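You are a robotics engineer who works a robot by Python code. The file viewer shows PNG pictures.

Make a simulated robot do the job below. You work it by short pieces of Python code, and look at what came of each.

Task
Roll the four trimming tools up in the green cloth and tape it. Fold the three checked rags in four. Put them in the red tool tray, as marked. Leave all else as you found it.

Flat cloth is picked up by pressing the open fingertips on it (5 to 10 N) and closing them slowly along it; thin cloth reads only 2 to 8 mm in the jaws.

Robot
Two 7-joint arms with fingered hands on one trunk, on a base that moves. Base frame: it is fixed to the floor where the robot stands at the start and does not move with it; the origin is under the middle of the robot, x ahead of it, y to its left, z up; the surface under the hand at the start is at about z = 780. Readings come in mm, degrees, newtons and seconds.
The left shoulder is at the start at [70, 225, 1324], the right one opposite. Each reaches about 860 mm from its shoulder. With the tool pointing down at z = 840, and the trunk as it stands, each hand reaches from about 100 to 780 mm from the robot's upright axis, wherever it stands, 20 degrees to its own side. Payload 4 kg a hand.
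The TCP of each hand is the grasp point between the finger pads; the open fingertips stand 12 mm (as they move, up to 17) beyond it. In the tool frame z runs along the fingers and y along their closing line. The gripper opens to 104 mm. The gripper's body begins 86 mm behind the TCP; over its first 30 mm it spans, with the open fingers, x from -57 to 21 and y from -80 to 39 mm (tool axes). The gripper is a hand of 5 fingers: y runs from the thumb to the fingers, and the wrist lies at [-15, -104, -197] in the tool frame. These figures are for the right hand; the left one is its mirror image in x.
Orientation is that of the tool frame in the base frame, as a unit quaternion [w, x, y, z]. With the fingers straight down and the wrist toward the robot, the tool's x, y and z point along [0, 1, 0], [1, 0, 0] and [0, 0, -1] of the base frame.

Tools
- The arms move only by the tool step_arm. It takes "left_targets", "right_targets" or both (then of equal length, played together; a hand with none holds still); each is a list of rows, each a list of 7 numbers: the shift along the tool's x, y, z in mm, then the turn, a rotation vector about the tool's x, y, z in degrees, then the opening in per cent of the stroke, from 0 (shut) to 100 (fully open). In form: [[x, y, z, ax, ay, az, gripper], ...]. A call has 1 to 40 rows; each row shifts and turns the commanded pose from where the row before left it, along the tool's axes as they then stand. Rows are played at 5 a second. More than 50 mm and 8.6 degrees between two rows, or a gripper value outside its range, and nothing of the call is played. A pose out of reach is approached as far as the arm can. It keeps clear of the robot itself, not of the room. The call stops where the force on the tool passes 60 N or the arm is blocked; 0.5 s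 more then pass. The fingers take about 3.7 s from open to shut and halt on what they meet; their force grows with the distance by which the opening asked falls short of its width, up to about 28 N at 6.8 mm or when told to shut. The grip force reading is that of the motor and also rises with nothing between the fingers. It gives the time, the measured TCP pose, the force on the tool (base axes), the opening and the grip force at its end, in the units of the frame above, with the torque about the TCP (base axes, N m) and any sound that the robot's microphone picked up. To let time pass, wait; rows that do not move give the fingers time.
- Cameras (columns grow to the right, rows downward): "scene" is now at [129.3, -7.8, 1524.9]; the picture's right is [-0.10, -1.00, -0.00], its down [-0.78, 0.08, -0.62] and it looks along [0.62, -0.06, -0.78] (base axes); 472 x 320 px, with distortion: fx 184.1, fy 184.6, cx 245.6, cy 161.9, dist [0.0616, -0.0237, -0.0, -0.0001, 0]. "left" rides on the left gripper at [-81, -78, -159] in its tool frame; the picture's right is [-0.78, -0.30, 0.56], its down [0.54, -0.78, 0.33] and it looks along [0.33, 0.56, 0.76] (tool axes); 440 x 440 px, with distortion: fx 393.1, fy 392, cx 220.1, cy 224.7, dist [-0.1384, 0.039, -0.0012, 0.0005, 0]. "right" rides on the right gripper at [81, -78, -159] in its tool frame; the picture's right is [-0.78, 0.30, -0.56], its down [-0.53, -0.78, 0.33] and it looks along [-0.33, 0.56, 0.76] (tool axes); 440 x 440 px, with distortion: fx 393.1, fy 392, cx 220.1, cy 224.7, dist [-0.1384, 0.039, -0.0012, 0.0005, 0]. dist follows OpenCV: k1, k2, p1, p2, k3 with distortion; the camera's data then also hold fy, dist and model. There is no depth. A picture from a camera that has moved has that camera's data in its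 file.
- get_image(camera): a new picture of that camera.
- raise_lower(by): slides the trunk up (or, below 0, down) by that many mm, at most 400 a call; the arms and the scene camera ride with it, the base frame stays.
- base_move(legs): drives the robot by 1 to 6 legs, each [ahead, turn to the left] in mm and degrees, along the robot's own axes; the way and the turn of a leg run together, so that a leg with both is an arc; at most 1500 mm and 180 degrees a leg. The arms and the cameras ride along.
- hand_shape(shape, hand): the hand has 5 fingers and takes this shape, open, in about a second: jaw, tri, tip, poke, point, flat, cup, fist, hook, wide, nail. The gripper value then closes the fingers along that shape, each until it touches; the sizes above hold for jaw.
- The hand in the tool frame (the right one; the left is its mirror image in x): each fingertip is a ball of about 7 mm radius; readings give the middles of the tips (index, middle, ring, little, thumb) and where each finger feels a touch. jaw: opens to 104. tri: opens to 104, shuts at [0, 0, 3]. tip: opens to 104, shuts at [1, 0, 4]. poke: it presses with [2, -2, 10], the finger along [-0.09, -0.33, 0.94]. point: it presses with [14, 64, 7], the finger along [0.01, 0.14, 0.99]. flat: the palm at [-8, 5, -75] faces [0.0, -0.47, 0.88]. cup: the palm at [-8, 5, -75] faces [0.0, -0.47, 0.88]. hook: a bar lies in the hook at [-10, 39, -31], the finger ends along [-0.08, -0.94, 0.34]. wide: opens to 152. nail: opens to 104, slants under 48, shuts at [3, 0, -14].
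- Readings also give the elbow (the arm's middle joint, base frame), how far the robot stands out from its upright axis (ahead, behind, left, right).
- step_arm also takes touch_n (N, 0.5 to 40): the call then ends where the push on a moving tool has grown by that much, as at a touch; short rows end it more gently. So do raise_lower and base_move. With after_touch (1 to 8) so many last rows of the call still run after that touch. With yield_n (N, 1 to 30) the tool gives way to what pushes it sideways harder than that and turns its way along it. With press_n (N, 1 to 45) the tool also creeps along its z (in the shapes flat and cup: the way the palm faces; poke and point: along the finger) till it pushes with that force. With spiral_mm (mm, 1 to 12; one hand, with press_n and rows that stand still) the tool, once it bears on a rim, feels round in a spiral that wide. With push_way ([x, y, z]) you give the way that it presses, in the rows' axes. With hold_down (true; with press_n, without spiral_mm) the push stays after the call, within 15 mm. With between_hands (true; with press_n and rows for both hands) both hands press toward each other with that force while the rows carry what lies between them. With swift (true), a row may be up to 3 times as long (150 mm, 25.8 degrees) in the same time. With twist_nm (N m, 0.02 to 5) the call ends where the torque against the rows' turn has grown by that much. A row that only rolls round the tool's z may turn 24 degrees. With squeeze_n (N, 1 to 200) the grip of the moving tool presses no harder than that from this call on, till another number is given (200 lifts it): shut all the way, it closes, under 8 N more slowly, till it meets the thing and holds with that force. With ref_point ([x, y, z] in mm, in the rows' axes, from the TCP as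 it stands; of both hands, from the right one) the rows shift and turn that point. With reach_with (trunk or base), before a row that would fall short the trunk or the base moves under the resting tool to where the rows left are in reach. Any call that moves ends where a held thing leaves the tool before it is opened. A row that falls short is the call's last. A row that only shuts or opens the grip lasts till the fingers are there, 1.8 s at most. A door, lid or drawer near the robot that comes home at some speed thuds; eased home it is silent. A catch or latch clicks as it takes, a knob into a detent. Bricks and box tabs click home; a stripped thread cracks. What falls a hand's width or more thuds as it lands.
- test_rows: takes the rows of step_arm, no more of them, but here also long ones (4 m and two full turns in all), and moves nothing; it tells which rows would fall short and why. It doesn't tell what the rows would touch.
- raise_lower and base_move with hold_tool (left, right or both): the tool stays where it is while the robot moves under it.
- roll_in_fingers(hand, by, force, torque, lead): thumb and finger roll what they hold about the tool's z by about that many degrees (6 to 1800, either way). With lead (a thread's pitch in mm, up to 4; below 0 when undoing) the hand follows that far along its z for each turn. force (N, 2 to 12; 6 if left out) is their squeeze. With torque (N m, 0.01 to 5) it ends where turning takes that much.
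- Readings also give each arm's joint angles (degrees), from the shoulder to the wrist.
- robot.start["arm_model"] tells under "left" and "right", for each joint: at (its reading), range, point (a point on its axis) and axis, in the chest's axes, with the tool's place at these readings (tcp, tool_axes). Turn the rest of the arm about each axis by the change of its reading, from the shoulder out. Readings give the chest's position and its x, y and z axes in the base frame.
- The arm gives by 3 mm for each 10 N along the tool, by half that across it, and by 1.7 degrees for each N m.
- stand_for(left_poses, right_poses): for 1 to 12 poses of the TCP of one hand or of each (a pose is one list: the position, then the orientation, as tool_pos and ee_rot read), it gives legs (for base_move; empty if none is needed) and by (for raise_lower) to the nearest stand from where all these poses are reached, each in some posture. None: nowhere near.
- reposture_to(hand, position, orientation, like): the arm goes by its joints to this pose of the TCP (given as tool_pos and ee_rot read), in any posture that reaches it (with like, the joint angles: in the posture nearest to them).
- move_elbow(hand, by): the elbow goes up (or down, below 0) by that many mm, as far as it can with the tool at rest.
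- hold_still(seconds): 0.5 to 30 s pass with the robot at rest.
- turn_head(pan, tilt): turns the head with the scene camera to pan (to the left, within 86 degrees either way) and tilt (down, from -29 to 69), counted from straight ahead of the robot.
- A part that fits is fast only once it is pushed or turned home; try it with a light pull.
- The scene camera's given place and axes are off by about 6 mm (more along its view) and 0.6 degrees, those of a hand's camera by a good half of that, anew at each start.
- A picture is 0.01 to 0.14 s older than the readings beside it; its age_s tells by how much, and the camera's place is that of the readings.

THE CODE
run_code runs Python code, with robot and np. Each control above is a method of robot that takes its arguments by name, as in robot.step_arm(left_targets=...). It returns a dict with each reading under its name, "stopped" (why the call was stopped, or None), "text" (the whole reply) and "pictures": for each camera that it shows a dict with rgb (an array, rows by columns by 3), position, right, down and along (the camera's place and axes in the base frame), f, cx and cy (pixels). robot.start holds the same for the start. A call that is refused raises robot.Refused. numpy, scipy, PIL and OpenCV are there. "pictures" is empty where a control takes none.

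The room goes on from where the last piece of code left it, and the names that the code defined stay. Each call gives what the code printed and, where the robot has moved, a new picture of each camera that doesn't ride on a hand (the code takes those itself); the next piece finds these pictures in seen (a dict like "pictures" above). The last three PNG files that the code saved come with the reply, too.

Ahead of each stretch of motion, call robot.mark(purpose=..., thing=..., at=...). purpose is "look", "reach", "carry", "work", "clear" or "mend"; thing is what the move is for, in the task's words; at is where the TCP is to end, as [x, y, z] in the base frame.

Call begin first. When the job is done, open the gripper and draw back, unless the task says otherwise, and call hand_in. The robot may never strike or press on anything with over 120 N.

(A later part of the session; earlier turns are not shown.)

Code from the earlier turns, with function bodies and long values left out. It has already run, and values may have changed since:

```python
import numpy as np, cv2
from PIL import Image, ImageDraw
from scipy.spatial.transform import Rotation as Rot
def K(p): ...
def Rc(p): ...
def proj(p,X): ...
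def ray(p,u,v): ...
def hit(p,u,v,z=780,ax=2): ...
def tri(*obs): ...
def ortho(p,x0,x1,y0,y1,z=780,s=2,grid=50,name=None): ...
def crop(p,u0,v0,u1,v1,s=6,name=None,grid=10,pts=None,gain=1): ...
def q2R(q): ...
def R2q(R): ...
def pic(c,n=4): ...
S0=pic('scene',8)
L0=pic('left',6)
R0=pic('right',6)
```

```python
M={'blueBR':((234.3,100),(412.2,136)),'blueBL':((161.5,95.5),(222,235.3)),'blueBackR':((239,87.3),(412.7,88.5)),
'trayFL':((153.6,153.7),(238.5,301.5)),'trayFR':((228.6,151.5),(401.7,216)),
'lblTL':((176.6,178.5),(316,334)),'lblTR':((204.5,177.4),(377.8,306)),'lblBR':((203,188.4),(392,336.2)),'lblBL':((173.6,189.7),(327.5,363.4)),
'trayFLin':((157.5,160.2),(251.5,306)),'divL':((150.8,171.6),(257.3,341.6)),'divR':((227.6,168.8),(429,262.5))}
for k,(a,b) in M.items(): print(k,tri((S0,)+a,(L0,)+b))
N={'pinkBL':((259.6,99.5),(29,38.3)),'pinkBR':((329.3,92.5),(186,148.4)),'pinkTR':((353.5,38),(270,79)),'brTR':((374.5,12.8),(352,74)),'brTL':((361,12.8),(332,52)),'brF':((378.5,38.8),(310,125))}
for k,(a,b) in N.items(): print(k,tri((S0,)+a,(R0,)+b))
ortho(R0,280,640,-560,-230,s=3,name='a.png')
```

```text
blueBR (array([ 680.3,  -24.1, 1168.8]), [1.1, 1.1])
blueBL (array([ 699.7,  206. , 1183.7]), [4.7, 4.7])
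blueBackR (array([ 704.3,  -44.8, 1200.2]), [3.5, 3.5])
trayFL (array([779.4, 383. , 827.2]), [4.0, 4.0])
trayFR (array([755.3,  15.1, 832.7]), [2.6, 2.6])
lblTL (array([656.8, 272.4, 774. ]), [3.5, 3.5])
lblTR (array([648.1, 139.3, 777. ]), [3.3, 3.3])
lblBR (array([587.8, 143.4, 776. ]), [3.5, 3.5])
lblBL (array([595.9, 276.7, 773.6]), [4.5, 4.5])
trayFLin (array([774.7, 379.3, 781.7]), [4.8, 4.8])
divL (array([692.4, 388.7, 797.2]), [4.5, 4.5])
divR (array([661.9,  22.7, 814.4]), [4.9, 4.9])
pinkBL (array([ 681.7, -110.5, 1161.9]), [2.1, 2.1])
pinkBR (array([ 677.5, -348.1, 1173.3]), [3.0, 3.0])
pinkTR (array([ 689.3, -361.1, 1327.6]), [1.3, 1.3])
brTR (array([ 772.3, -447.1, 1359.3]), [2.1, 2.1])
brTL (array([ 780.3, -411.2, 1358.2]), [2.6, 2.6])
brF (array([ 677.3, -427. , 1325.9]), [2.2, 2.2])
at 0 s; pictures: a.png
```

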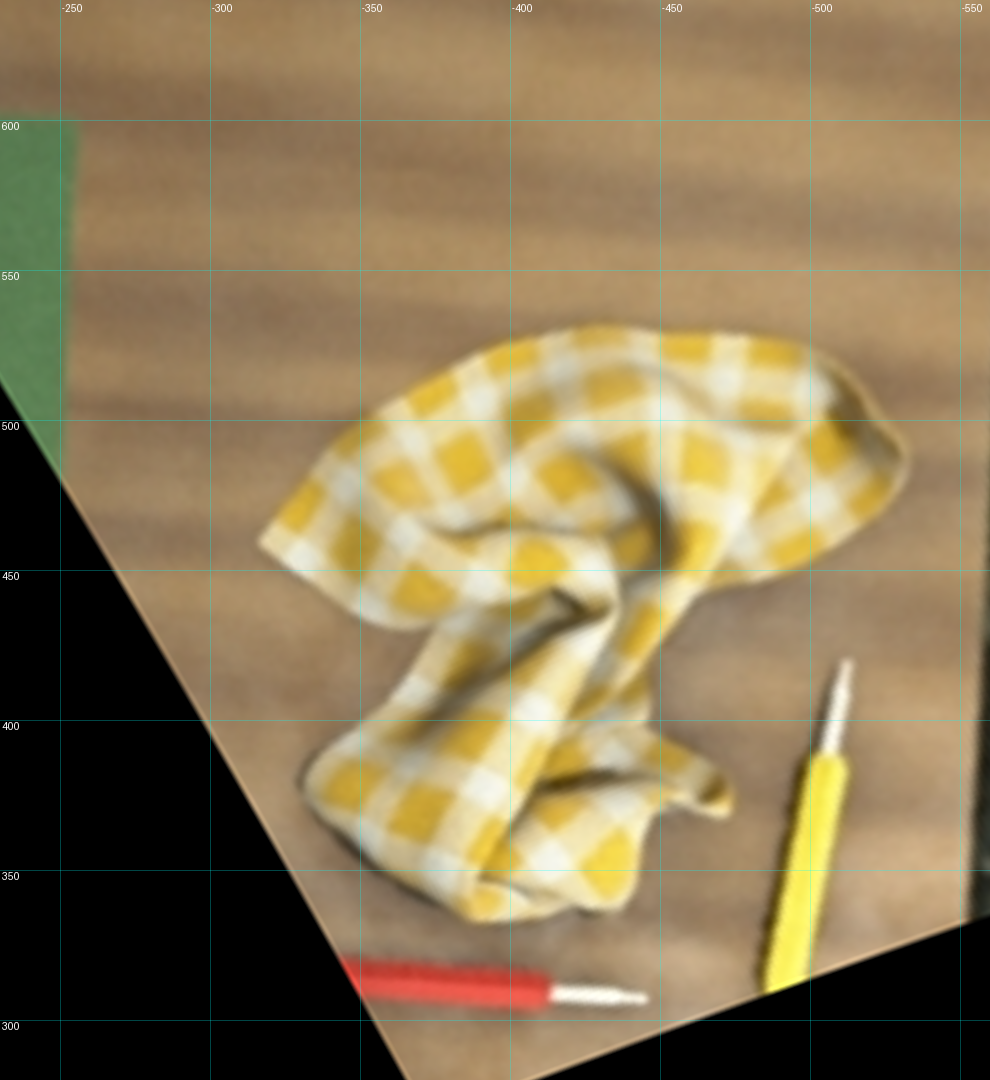

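```python
import time
open('/workdir/runs/start0/lib2.py','w').write('''
from scipy.spatial.transform import Slerp
from scipy.interpolate import PchipInterpolator
from scipy.optimize import least_squares
RD=np.array([[0,1,0],[1,0,0],[0,0,-1.]]).T
def rx(a): return Rot.from_euler('x',a,degrees=True).as_matrix()
def ry(a): return Rot.from_euler('y',a,degrees=True).as_matrix()
def rz(a): return Rot.from_euler('z',a,degrees=True).as_matrix()
def ori(yaw=0,pitch=0,roll=0):
    # yaw: to the left about base z; pitch>0: wrist goes to the finger side; roll>0: wrist goes to the right
    return rz(yaw)@ry(pitch)@rx(roll)@RD
def ypr(R): return Rot.from_matrix(R@RD.T).as_euler('ZYX',degrees=True)
def upd(r):
    for k,v in r.items():
        if k not in('pictures',): ST[k]=v
    return r
def pose(h): return np.array(ST[h+'_tool_pos'],float),q2R(ST[h+'_ee_rot'])
def tips(h):
    p,R=pose(h); return p+np.array(ST[h+'_fingertips'])@R.T
def show(r=None,hs=('left','right')):
    r=r or ST
    print('t',r.get('time'),'stopped',r.get('stopped'))
    for h in hs:
        p,R=pose(h); print(' ',h,p,'ypr',ypr(R),'F',ST[h+'_force'],'gap',ST[h+'_finger_gap'],'grip',ST[h+'_grip_force'],'J',np.round(ST[h+'_joint angles']).astype(int).tolist(),'elb',ST[h+'_elbow'])
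    for l in r.get('text','').split('\\n'):
        if any(w in l for w in('touch','sound','short','heard','feel','left the','mean')): print('   *',l[:300])
def ang(A,B): return np.degrees(Rot.from_matrix(A.T@B).magnitude())
def dense(p0,R0,g0,wps):
    P=[p0]+[np.array(w[0],float) for w in wps]; Rs=[R0]; G=[g0]
    for w in wps:
        Rs.append(w[1] if len(w)>1 and w[1] is not None else Rs[-1]); G.append(w[2] if len(w)>2 and w[2] is not None else G[-1])
    return np.array(P),Rs,np.array(G,float)
def seglen(P,Rs,v,w): return np.array([max(np.linalg.norm(P[i+1]-P[i])/v,ang(Rs[i],Rs[i+1])/w,1e-3) for i in range(len(P)-1)])
def sample(P,Rs,G,T,n,ease=True,smooth=True):
    u=np.arange(1,n+1)/n
    if ease and n>=4:
        a=min(.3,2.0/n); vv=1/(1-a)
        u=np.where(u<a,vv*u*u/(2*a),np.where(u>1-a,1-vv*(1-u)**2/(2*a),vv*(u-a/2)))
    t=np.clip(u*T[-1],0,T[-1])
    if smooth and len(P)>2: pp=PchipInterpolator(T,P)(t)
    else: pp=np.stack([np.interp(t,T,P[:,i]) for i in range(3)],1)
    rr=Slerp(T,Rot.from_matrix(np.array(Rs)))(t).as_matrix()
    return list(zip(pp,rr,np.interp(t,T,G)))
def torows(p,R,seq):
    rows=[]
    for q,S,g in seq:
        rows.append([*(R.T@(q-p)),*Rot.from_matrix(R.T@S).as_rotvec(degrees=True),float(np.clip(g,0,100))]); p,R=q,S
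    return [[float(x) for x in r] for r in rows]
def okrows(rows): return all(np.linalg.norm(r[:3])<=49.5 and np.linalg.norm(r[3:6])<=8.5 for r in rows)
def cur(h): return CMD[h] if CMD.get(h) is not None else pose(h)
def plan(left=None,right=None,v=38,w=7,n=None,ease=True,smooth=True,hold=0):
    D={h:dense(*cur(h),GR[h],x) for h,x in(('left',left),('right',right)) if x}
    Ls={h:seglen(d[0],d[1],v,w) for h,d in D.items()}
    if len(Ls)==2 and len(Ls['left'])==len(Ls['right']):
        m=np.maximum(Ls['left'],Ls['right']); Ls={h:m for h in Ls}
    tot=max(l.sum() for l in Ls.values())
    n=n or max(1,int(np.ceil(tot+(min(2,tot*.4) if ease and tot>3 else 0))))
    while True:
        seqs={h:sample(*D[h],np.r_[0,np.cumsum(Ls[h])],n,ease,smooth) for h in D}
        for h in seqs: seqs[h]+= [seqs[h][-1]]*hold
        rows={h:torows(*cur(h),seqs[h]) for h in D}
        if all(okrows(r) for r in rows.values()): return rows,seqs
        n+=1
def test(left=None,right=None,**k):
    rows,_=plan(left,right,**k)
    if len(next(iter(rows.values())))>40: print('too many rows',len(next(iter(rows.values())))); rows={h:r[:40] for h,r in rows.items()}
    r=robot.test_rows(**{h+'_targets':x for h,x in rows.items()}); print(len(next(iter(rows.values()))),'rows:',r['text']); return r
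def go(left=None,right=None,v=38,w=7,n=None,ease=True,smooth=True,hold=0,quiet=False,**kw):
    rows,seqs=plan(left,right,v,w,n,ease,smooth,hold)
    N=len(next(iter(rows.values())))
    for i in range(0,N,40):
        r=upd(robot.step_arm(**{h+'_targets':x[i:i+40] for h,x in rows.items()},**kw))
        if r['stopped']: break
    for h in rows:
        q,S,g=seqs[h][-1]; GR[h]=g
        p,R=pose(h)
        CMD[h]=None if (r['stopped'] or 'press_n' in kw or np.linalg.norm(p-q)>8 or ang(R,S)>4) else (q,S)
        if CMD[h] is None and not r['stopped'] and 'press_n' not in kw: print('OFF',h,p-q,ang(R,S))
    if not quiet: show(r,tuple(rows))
    return r
def mm(g): return g/1.04
def fk(h,J):
    m=AM[h]; R=np.eye(3); t=np.zeros(3); pts=[]
    for i in range(7):
        a=np.array(m['axis'][i]);c=np.array(m['point'][i]); pts.append(R@c+t)
        Q=Rot.from_rotvec(a/np.linalg.norm(a)*np.radians(J[i]-m['at'][i])).as_matrix()
        t=t+R@(c-Q@c); R=R@Q
    C=np.array(ST['chest axes']).T; o=np.array(ST['chest position'])
    return o+C@(R@np.array(m['tcp'])+t), C@R@np.array(m['tool_axes']).T, np.array([o+C@x for x in pts])
def ik(h,p,R,J0=None,reg=.02):
    J0=np.array(J0 if J0 is not None else ST[h+'_joint angles'],float); rg=np.array(AM[h]['range'])
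    J0=np.clip(J0,rg[:,0]+1,rg[:,1]-1)
    def f(J):
        q,S,_=fk(h,J); return np.r_[q-p,3*np.degrees(Rot.from_matrix(R.T@S).as_rotvec()),reg*(J-J0)]
    s=least_squares(f,J0,bounds=(rg[:,0]+.5,rg[:,1]-.5)); return s.x,np.linalg.norm(s.fun[:6])
''')
ST={};CMD={'left':None,'right':None};GR={'left':100,'right':100};AM=robot.start['arm_model']
exec(open('/workdir/runs/start0/lib2.py').read())
upd(robot.start);show()
for n,(a,b) in {'blue':((138,226.3),(160,225)),'white':((141,242),(164,241))}.items(): pass
ortho(S0,280,480,220,460,z=787,s=4,name='a.png',grid=20)
ortho(S0,260,460,-540,-270,z=787,s=4,name='b.png',grid=20)
test(left=[([420,330,930],ori(-3),45)],right=[([310,-370,930],ori(-3),45)])
```

```text
t 0.0 stopped None
  left [ 536.6  125.7 1374.7] ypr [0.2 0.2 0. ] F [0.0, 0.0, 0.0] gap 103.7 grip 0.1 J [115, 36, -77, 99, 81, -97, 62] elb [322.0, 402.0, 1445.0]
  right [ 395.8 -346.8 1401.8] ypr [-0.2 -0.2 -0.1] F [0.0, 0.0, 0.0] gap 103.7 grip 0.3 J [147, 76, -96, 115, -80, 100, -140] elb [126.0, -540.0, 1406.0]
16 rows: right hand would fall short: row 8, 9, 10, 11, 12 (row 8: joint 4 at its end (1 is at the shoulder); short by 10.0 mm and 0.0 degrees; another posture of the arm reaches the last pose; with reach_with the robot looks for a place from which the rows are in reach)
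left fingertips at the last pose, as now bent (base frame): [[478.0, 321.0, 927.0], [480.0, 338.0, 926.0], [482.0, 355.0, 930.0], [480.0, 370.0, 949.0], [362.0, 333.0, 928.0]]
right fingertips at the last pose, as now bent (base frame): [[367.0, -367.0, 927.0], [367.0, -384.0, 926.0], [367.0, -401.0, 930.0], [364.0, -416.0, 949.0], [250.0, -367.0, 928.0]]
at 0 s; pictures: scene, a.png, b.png
```

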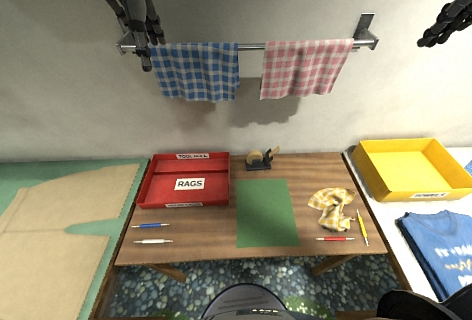

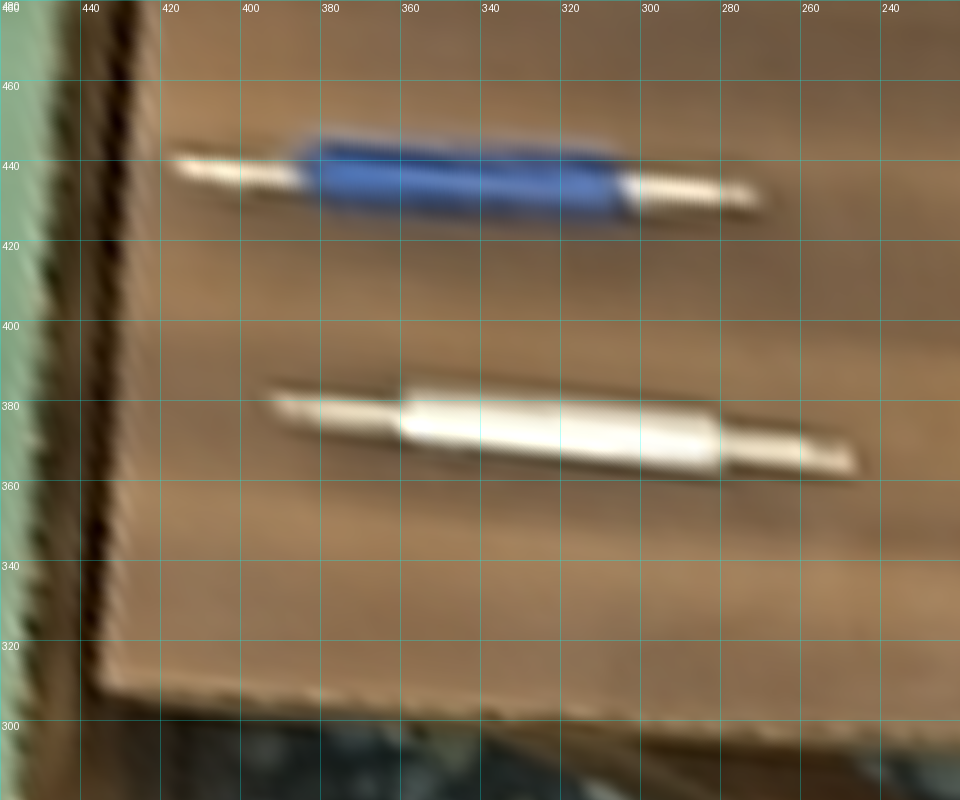

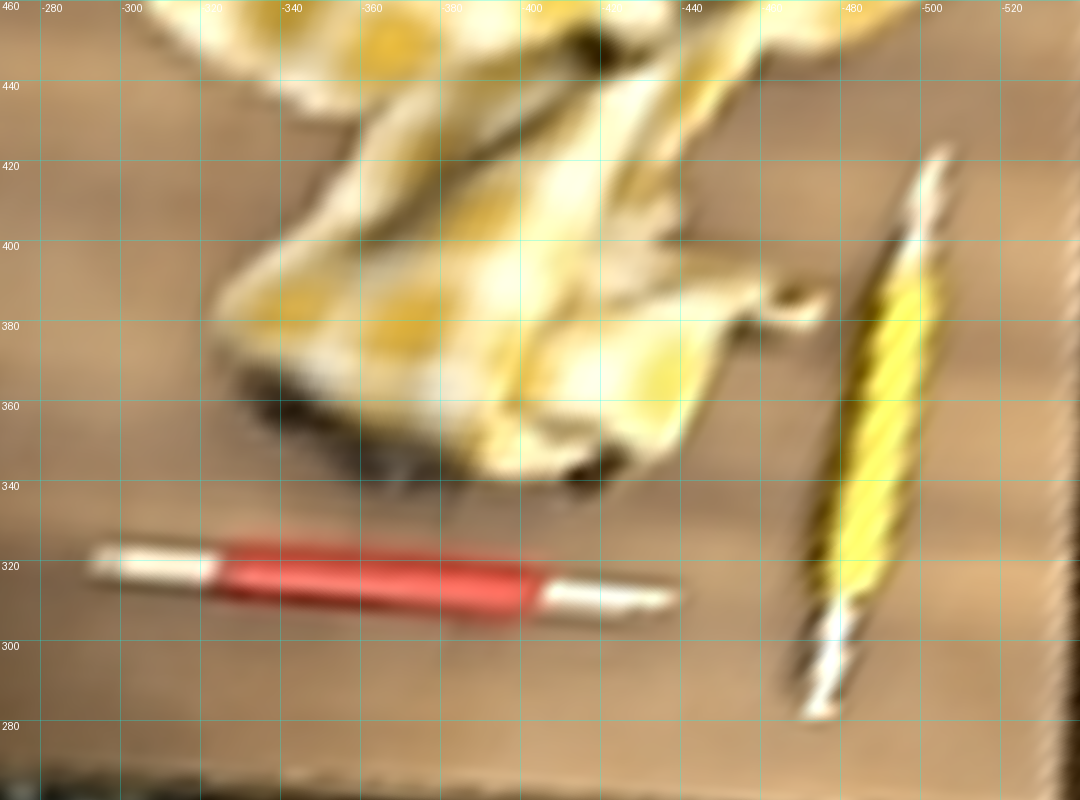

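```python
Lw=[([500,240,1150],ori(-2),70),([372,319,870],ori(-5),34)]
Rw=[([430,-385,1150],ori(-1),70),([310,-364,870],ori(-3),32)]
test(left=Lw,right=Rw,v=45)
for h,w in (('left',Lw),('right',Rw)):
    J=None
    for x in w:
        J,e=ik(h,np.array(x[0]),x[1],J); print(h,J,e)
```

```text
15 rows: right hand would fall short: row 13, 14, 15 (row 13: joint 3, 5 at its end (1 is at the shoulder); short by 36.0 mm and 0.0 degrees; another posture of the arm reaches the last pose; with reach_with the robot looks for a place from which the rows are in reach)
left fingertips at the last pose, as now bent (base frame): [[430.0, 308.0, 867.0], [433.0, 325.0, 866.0], [435.0, 342.0, 870.0], [434.0, 357.0, 889.0], [314.0, 324.0, 868.0]]
right fingertips at the last pose, as now bent (base frame): [[367.0, -361.0, 867.0], [368.0, -378.0, 866.0], [367.0, -395.0, 870.0], [364.0, -410.0, 889.0], [250.0, -361.0, 868.0]]
left [ 93.6  65.6 -89.5 125.6  61.2 -73.3  62.3] 0.01197584305472685
left [  53.8   77.5 -107.8  122.    -1.   -40.9   90.5] 0.03472452068851363
right [ 127.    96.4 -119.8  129.6 -110.6   67.8 -141.8] 0.011764212983329213
right [ -46.8   49.6    7.6  126.1 -163.5   42.9 -141.2] 0.05283152334466269
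at 0 s; pictures: scene
```

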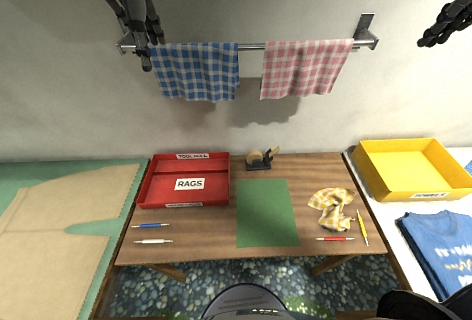

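```python
rng=np.random.default_rng(0)
def sols(h,p,R,n=40):
    rg=np.array(AM[h]['range']); out=[]
    for i in range(n):
        J,e=ik(h,np.array(p,float),R,rng.uniform(rg[:,0],rg[:,1]),reg=.002)
        if e<1: out.append((J,fk(h,J)[2][3]))
    return sorted(out,key=lambda s:s[1][2])
for J,e in sols('right',[310,-364,880],ori(-3)): print(J,e)
print()
for J,e in sols('left',[372,319,870],ori(-5),25): print(J,e)
```

```text
[ -11.2  -19.    49.4  127.8 -155.8   81.3  131.9] [  20.9 -132.1 1010.8]
[ -6.4 -22.5  54.3 127.8  22.4 -83.7 -53.6] [  46.8 -113.8 1013.8]
[  -6.5  -22.5   54.3  127.8 -157.6   83.7  126.4] [  46.6 -113.8 1013.8]
[  -6.5  -22.5   54.3  127.8 -157.6   83.7  126.4] [  46.6 -113.8 1013.8]
[  -6.5  -22.5   54.3  127.8 -157.6   83.7  126.4] [  46.6 -113.8 1013.8]
[-23.8  -5.6  36.4 127.8  28.4 -72.7 -30.4] [ -48.4 -204.5 1016.3]
[-30.    3.9  29.9 127.8  29.6 -66.9 -19.2] [ -79.4 -257.4 1031.1]
[ -32.9    9.2   26.8  127.8 -150.3   63.7  166.8] [ -91.2 -286.5 1042.3]
[-33.2   9.7  26.5 127.8  29.7 -63.4 -12.5] [ -92.2 -289.5 1043.5]
[ -34.9   13.2   24.7  127.8 -150.4   61.4  171.5] [ -97.8 -308.8 1052. ]
[ -34.9   13.2   24.7  127.8 -150.4   61.4  171.5] [ -97.8 -308.8 1052. ]
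[ -40.9   27.6   18.1  127.8 -152.7   53.5 -171.5] [-105.1 -383.5 1092.9]
[ -42.5   32.2   16.2  127.8 -154.    51.2 -165.7] [-102.5 -405.7 1107.7]
[ -48.3   51.9    8.7  127.8 -163.5   43.4 -138.7] [ -67.2 -486.4 1175.5]
[-51.5  70.    1.2 127.8   3.1 -40.   69.9] [  -5.7 -535.1 1238.4]
[  83.9   -1.7  146.5  127.8  -21.2  -85.  -150.7] [ 396.5 -226.5 1272.7]
[  83.9   -1.7  146.5  127.8  -21.2  -85.  -150.7] [ 396.5 -226.5 1272.7]
[153.4  92.7 146.5 127.8 -10.9 -41.3  98.6] [  73.  -554.  1292.7]
[169.5  92.  129.8 127.8 -11.6 -41.5 100.1] [  77.8 -554.2 1295.5]
[169.5  92.  129.8 127.8 -11.6 -41.5 100.1] [  77.8 -554.2 1295.5]
[169.5  92.  129.8 127.8 -11.6 -41.5 100.1] [  77.8 -554.2 1295.5]
[ 17.6  88.4 -78.8 127.8 -12.3 -41.8 101.6] [  82.4 -554.3 1298. ]
[ 23.5  88.5 -84.7 127.8 -12.4 -41.8 101.8] [  83.2 -554.3 1298.5]
[  39.2   88.4 -100.8  127.8  -12.7  -41.9  102.5] [  85.2 -554.3 1299.6]
[  83.9   87.3 -146.5  127.8  -14.1  -42.4  105.5] [  94.8 -554.  1304.7]

[-20.1   5.2  20.3 122.   24.3 -69.4 -20.4] [ -25.   261.9 1009.7]
[ -2.8 -22.5  43.9 122.   15.6 -81.5 -53.7] [  69.2  111.6 1013.6]
[-24.4  20.   11.6 122.   25.7 -62.5  -4.2] [ -39.7  341.7 1034.9]
[-26.3  47.8  -5.1 122.   22.1 -50.1  28.3] [ -10.9  468.4 1115.5]
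[-23.8  57.4 -13.2 122.   18.5 -46.5  41.2] [  14.7  500.6 1150.2]
[ -21.5   61.6  -17.9  122.  -163.5   45.1 -132.7] [  28.4  512.4 1166.2]
[ -21.5   61.6  -17.9  122.  -163.5   45.1 -132.7] [  28.4  512.4 1166.2]
[-15.6  67.7 -27.3 122.   13.  -43.4  56.9] [  51.2  526.8 1190.5]
[169.5 109.2 145.7 122.   10.9 -42.6  62.3] [  64.6  532.8 1203.7]
[ 78.4 -22.5 136.1 122.  163.   80.3  46. ] [ 371.   111.7 1247.7]
[ 78.4 -22.5 136.1 122.  163.   80.3  46. ] [ 371.   111.7 1247.7]
[  78.4  -22.5  136.1  122.   -16.9  -80.3 -134. ] [ 371.   111.7 1247.7]
[ 33.2  78.  -84.9 122.    2.  -41.   83.5] [ 119.7  543.7 1251.4]
[ 42.   78.  -94.7 122.    0.8 -40.9  86.4] [ 127.7  543.7 1257.6]
[  49.8   77.7 -103.3  122.    -0.4  -40.9   89.1] [ 135.   543.4 1263.1]
[  63.4   76.6 -118.6  122.    -2.6  -41.    94.3] [ 149.4  541.9 1273.6]
[ 84.  -16.2 143.1 122.  160.4  77.6  37.6] [ 386.9  144.4 1275. ]
[ 85.1 -14.8 144.5 122.  159.9  77.   35.8] [ 389.6  152.1 1280.7]
[  74.7   74.6 -131.7  122.    -5.   -41.2   99.8] [ 164.9  539.2 1284.4]
[  77.3   73.9 -134.8  122.    -5.7  -41.3  101.3] [ 169.2  538.2 1287.3]
[ 86.7 -12.7 146.5 122.  159.1  76.   33.2] [ 392.9  163.6 1288.5]
[  86.7   70.4 -146.5  122.    -8.7  -41.9  108.5] [ 189.6  532.3 1300.4]
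at 0 s; pictures: none, as the robot has not moved
```

```python
robot.mark(purpose='reach',thing='red trimming tool',at=[310,-364,870])
try:
    r=upd(robot.reposture_to(hand='right',position=[335,-364,990],orientation=R2q(ori(-3)),like=[-35,55,0,135,15,-55,40])); CMD['right']=None; show(r)
    test(left=Lw,right=[([310,-364,870],ori(-3),32)],v=45)
except robot.Refused as e: print('refused',e)
```

```text
t 6.8 stopped None
  left [ 536.7  125.5 1374.6] ypr [0.2 0.2 0. ] F [-0.6, 0.6, -0.1] gap 103.7 grip 0.0 J [115, 36, -77, 99, 81, -97, 62] elb [322.0, 402.0, 1445.0]
  right [ 334.4 -364.1  989.8] ypr [-2.9 -0.2  0. ] F [-1.5, -0.5, -0.2] gap 103.7 grip 0.1 J [-48, 55, 27, 140, 35, -60, 35] elb [-55.0, -500.0, 1191.0]
15 rows: every row is in reach
left fingertips at the last pose, as now bent (base frame): [[430.0, 308.0, 867.0], [433.0, 325.0, 866.0], [435.0, 341.0, 870.0], [433.0, 357.0, 889.0], [314.0, 324.0, 868.0]]
right fingertips at the last pose, as now bent (base frame): [[368.0, -361.0, 867.0], [368.0, -378.0, 866.0], [368.0, -395.0, 870.0], [365.0, -410.0, 889.0], [251.0, -361.0, 869.0]]
at 7 s; pictures: scene
```

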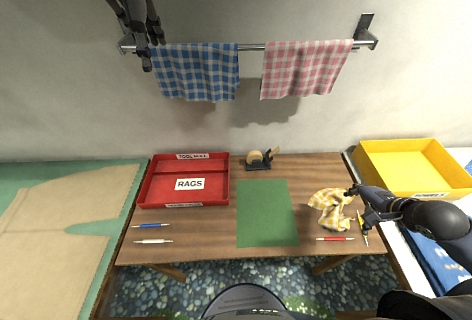

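```python
R1=pic('right')
robot.mark(purpose='reach',thing='white and red trimming tools',at=[372,319,870])
r=go(left=Lw,right=[([310,-364,870],ori(-3),32)],v=45)
print(r['text'])
R2=pic('right');L2=pic('left')
def big(p,name,s=2,pts=None,gain=1): return crop(p,0,0,p['rgb'].shape[1],p['rgb'].shape[0],s=s,name=name,grid=0,pts=pts,gain=gain)
big(R1,'a.png');big(R2,'b.png',pts=tips('right'));big(L2,'c.png',pts=tips('left'))
```

```text
t 10.4 stopped None
  left [372.3 319.4 869.9] ypr [-4.9  0.   0. ] F [0.1, -0.2, 1.4] gap 33.6 grip 0.1 J [51, 78, -104, 122, -1, -41, 90] elb [136.0, 543.0, 1264.0]
  right [ 310.1 -364.2  870. ] ypr [-2.8 -0.1 -0.1] F [-1.6, 0.2, -0.2] gap 34.0 grip 0.1 J [-46, 45, 10, 126, 19, -44, 32] elb [-81.0, -462.0, 1150.0]
time: 10.4
left_tool_pos: [372.3, 319.4, 869.9]
left_ee_rot: [0.0, 0.737, 0.676, 0.0]
left_force: [0.1, -0.2, 1.4]
left_wrist_torque: [0.02, 0.2, 0.1]
left_finger_gap: 33.6
left_grip_force: 0.1
left_shape: jaw
left_fingertips: [[-6.1, 23.8, 4.0], [10.9, 24.7, 3.6], [27.4, 25.6, 0.0], [43.4, 28.2, -12.0], [-0.2, -24.5, 3.3]]
left_joint angles: [50.7, 77.7, -104.3, 121.9, -0.7, -40.9, 89.6]
left_elbow: [136.0, 543.0, 1264.0]
right_tool_pos: [310.1, -364.2, 870.0]
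right_ee_rot: [0.001, 0.724, 0.69, 0.0]
right_force: [-1.6, 0.2, -0.2]
right_wrist_torque: [-0.07, -0.03, -0.18]
right_finger_gap: 34.0
right_grip_force: 0.1
right_shape: jaw
right_fingertips: [[6.6, 24.0, 4.3], [-10.8, 24.4, 3.6], [-27.1, 25.1, -0.6], [-42.9, 25.2, -11.9], [0.3, -24.6, 3.2]]
right_joint angles: [-46.0, 45.3, 9.5, 126.1, 19.1, -44.0, 32.2]
right_elbow: [-81.0, -462.0, 1150.0]
left joints allow a turn about the tool's z of: [30.0, -120.0]
right joints allow a turn about the tool's z of: [120.0, -70.0]
trunk travel left (down, up): [-819.0, 121.0]
robot x, y, heading: [-2.6, 0.3, 0.1]
stands out: [440.0, 270.0, 610.0, 540.0]
chest position: [0.1, 0.1, 1324.2]
chest axes: [[1.0, 0.0, -0.0001], [0.0, 1.0, 0.0], [0.0001, 0.0, 1.0]]
head pan, tilt: [-5.5, 51.4]
at 10 s; pictures: scene, a.png, b.png, c.png
```

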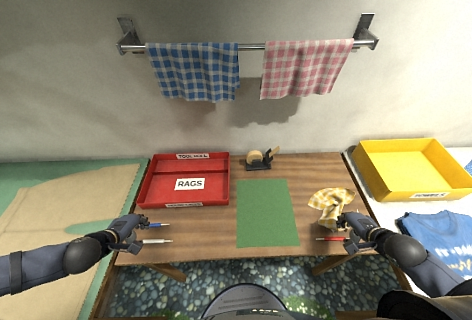

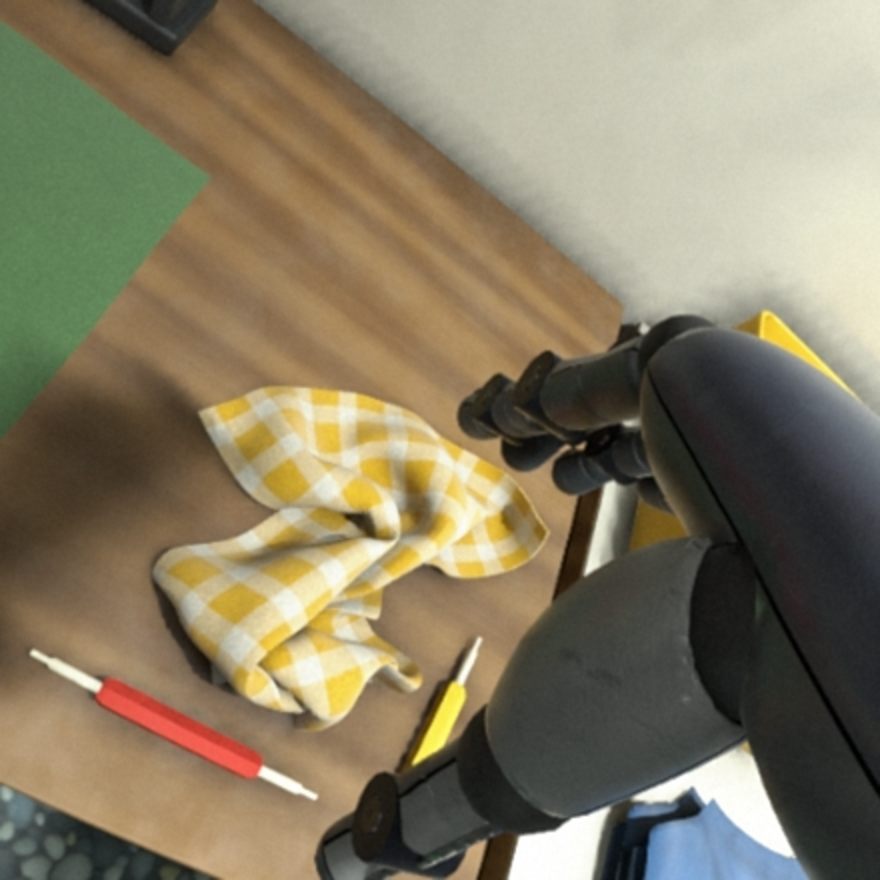

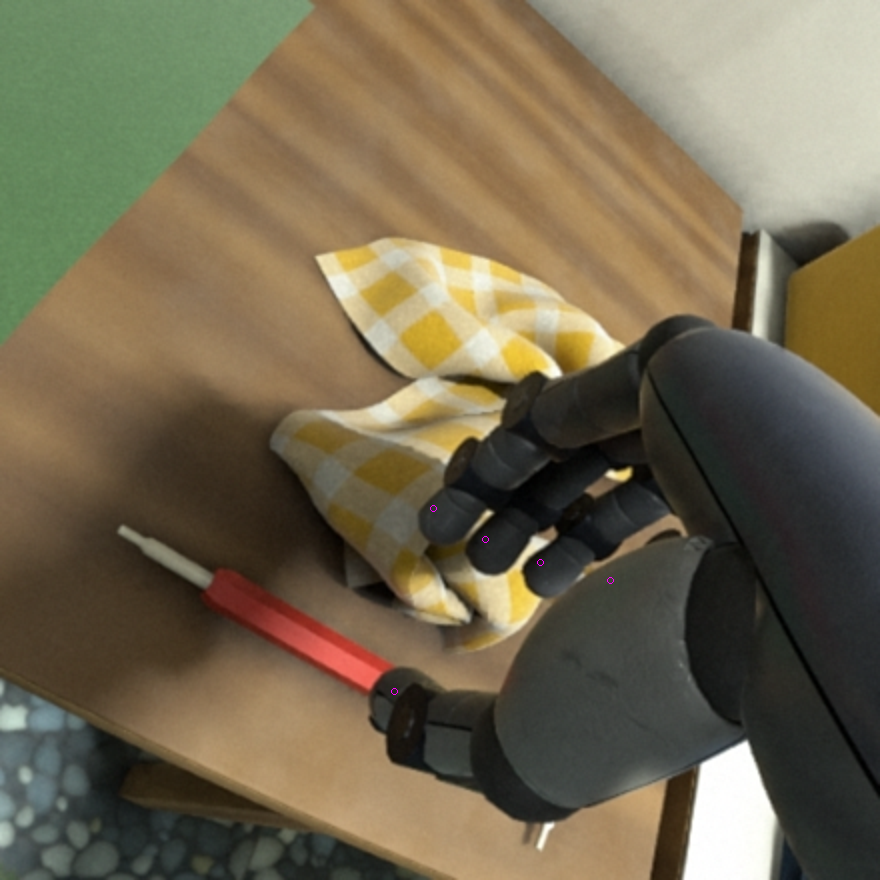

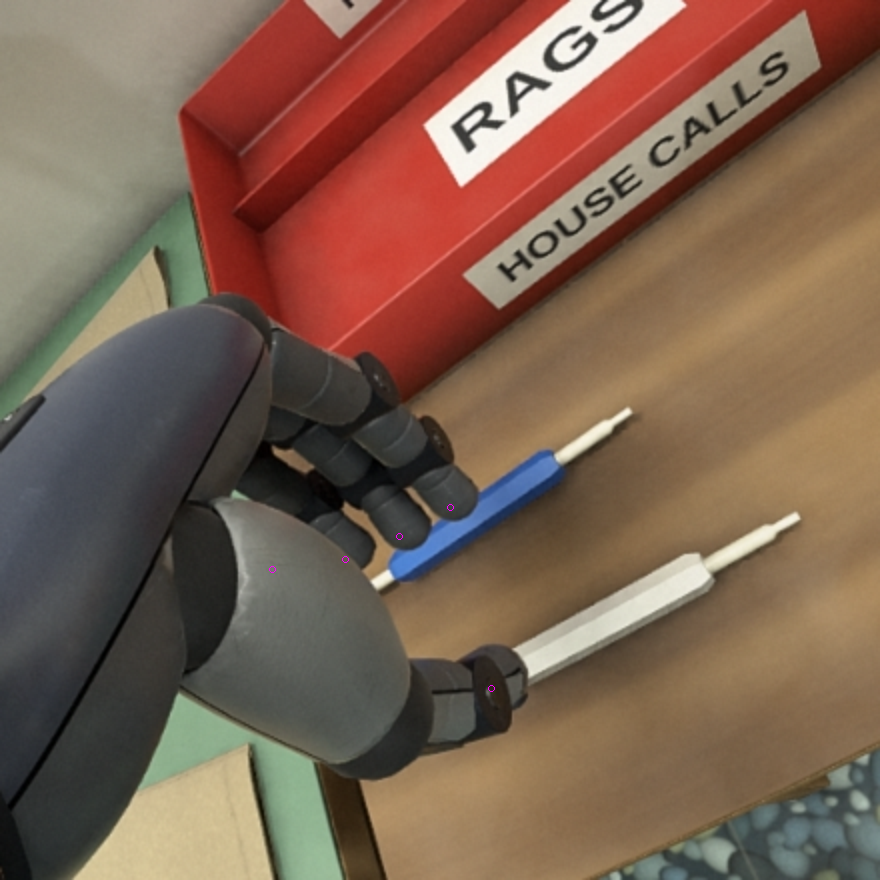

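```python
TR2=tips('right');TL2=tips('left');PR2=pose('right');PL2=pose('left')
crop(R2,170,220,310,390,s=6,name='a.png',pts=TR2,gain=2)
crop(L2,160,200,300,370,s=6,name='b.png',pts=TL2,gain=1.6)
print(proj(R2,TR2),proj(L2,TL2))
crop(S0,120,212,185,252,s=16,name='c.png',grid=5)
```

```text
[[216.1 253.8]
 [242.3 269.2]
 [269.8 280.9]
 [304.6 289.9]
 [196.6 345.1]] [[224.9 253.2]
 [199.4 267.6]
 [172.3 279.3]
 [135.7 284.2]
 [245.4 343.5]]
at 10 s; pictures: a.png, b.png, c.png
```

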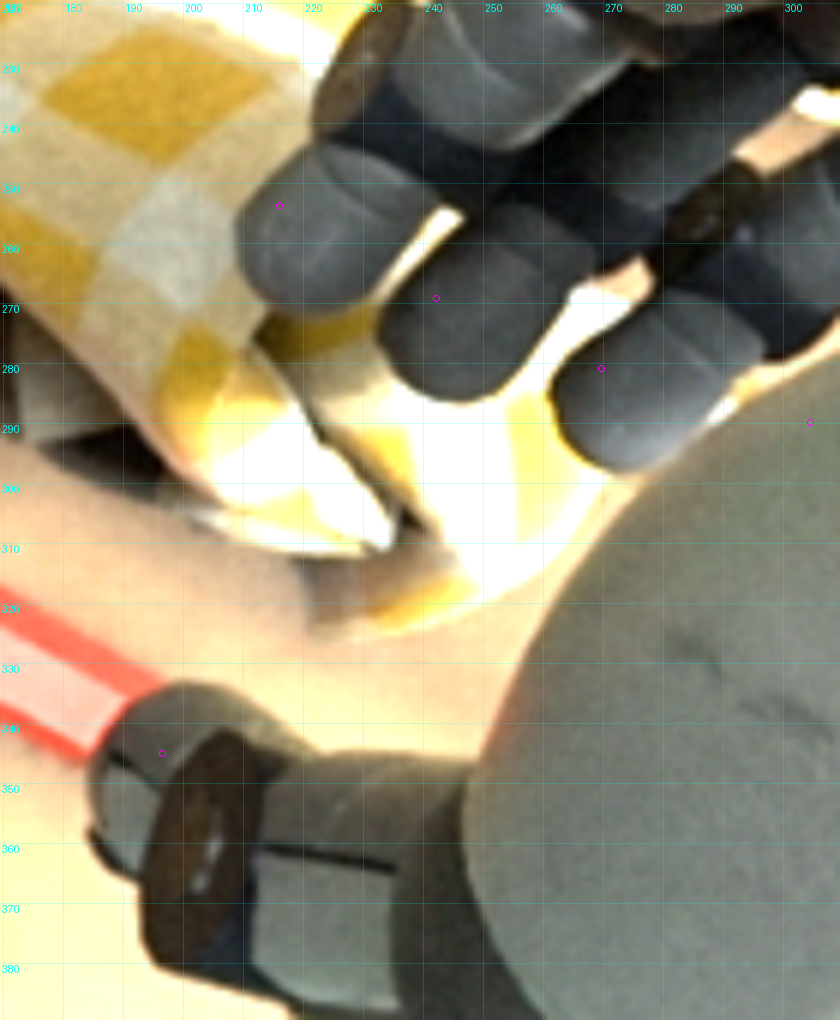

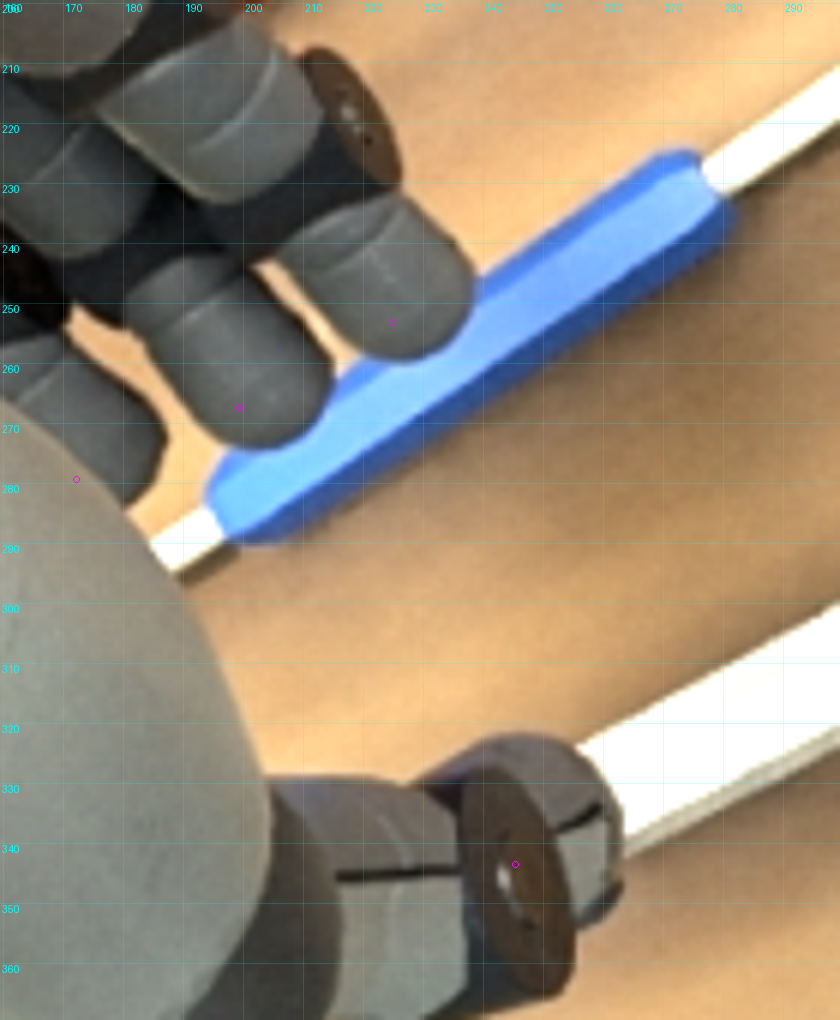

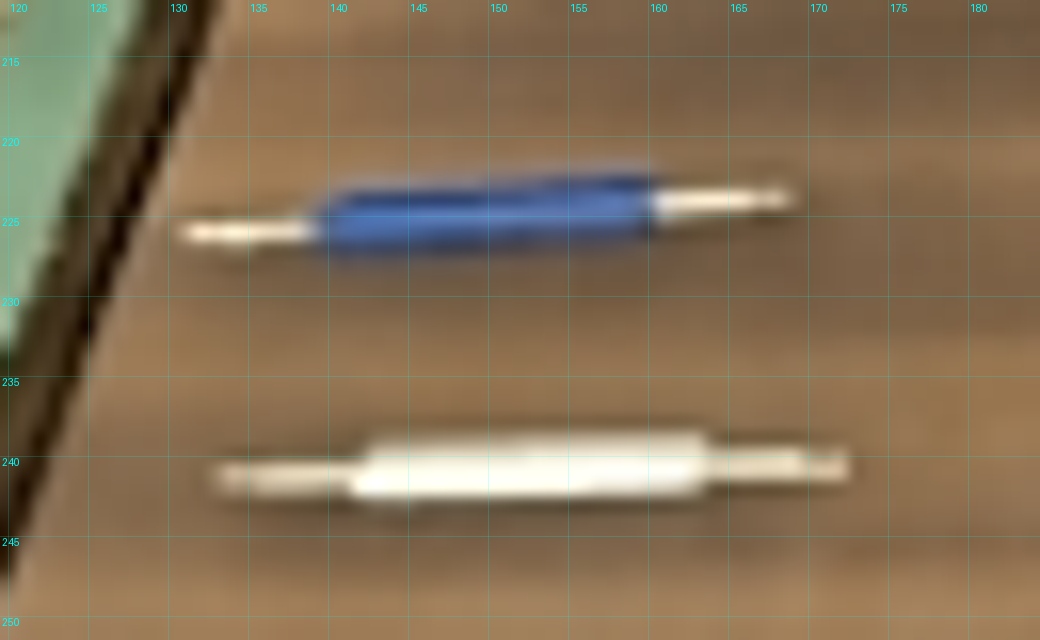

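```python
crop(S0,280,170,395,258,s=11,name='a.png',grid=5)
crop(R0,0,230,200,440,s=5,name='b.png')
crop(R1,0,0,330,420,s=3,name='c.png',grid=20)
```

```text
at 10 s; pictures: a.png, b.png, c.png
```

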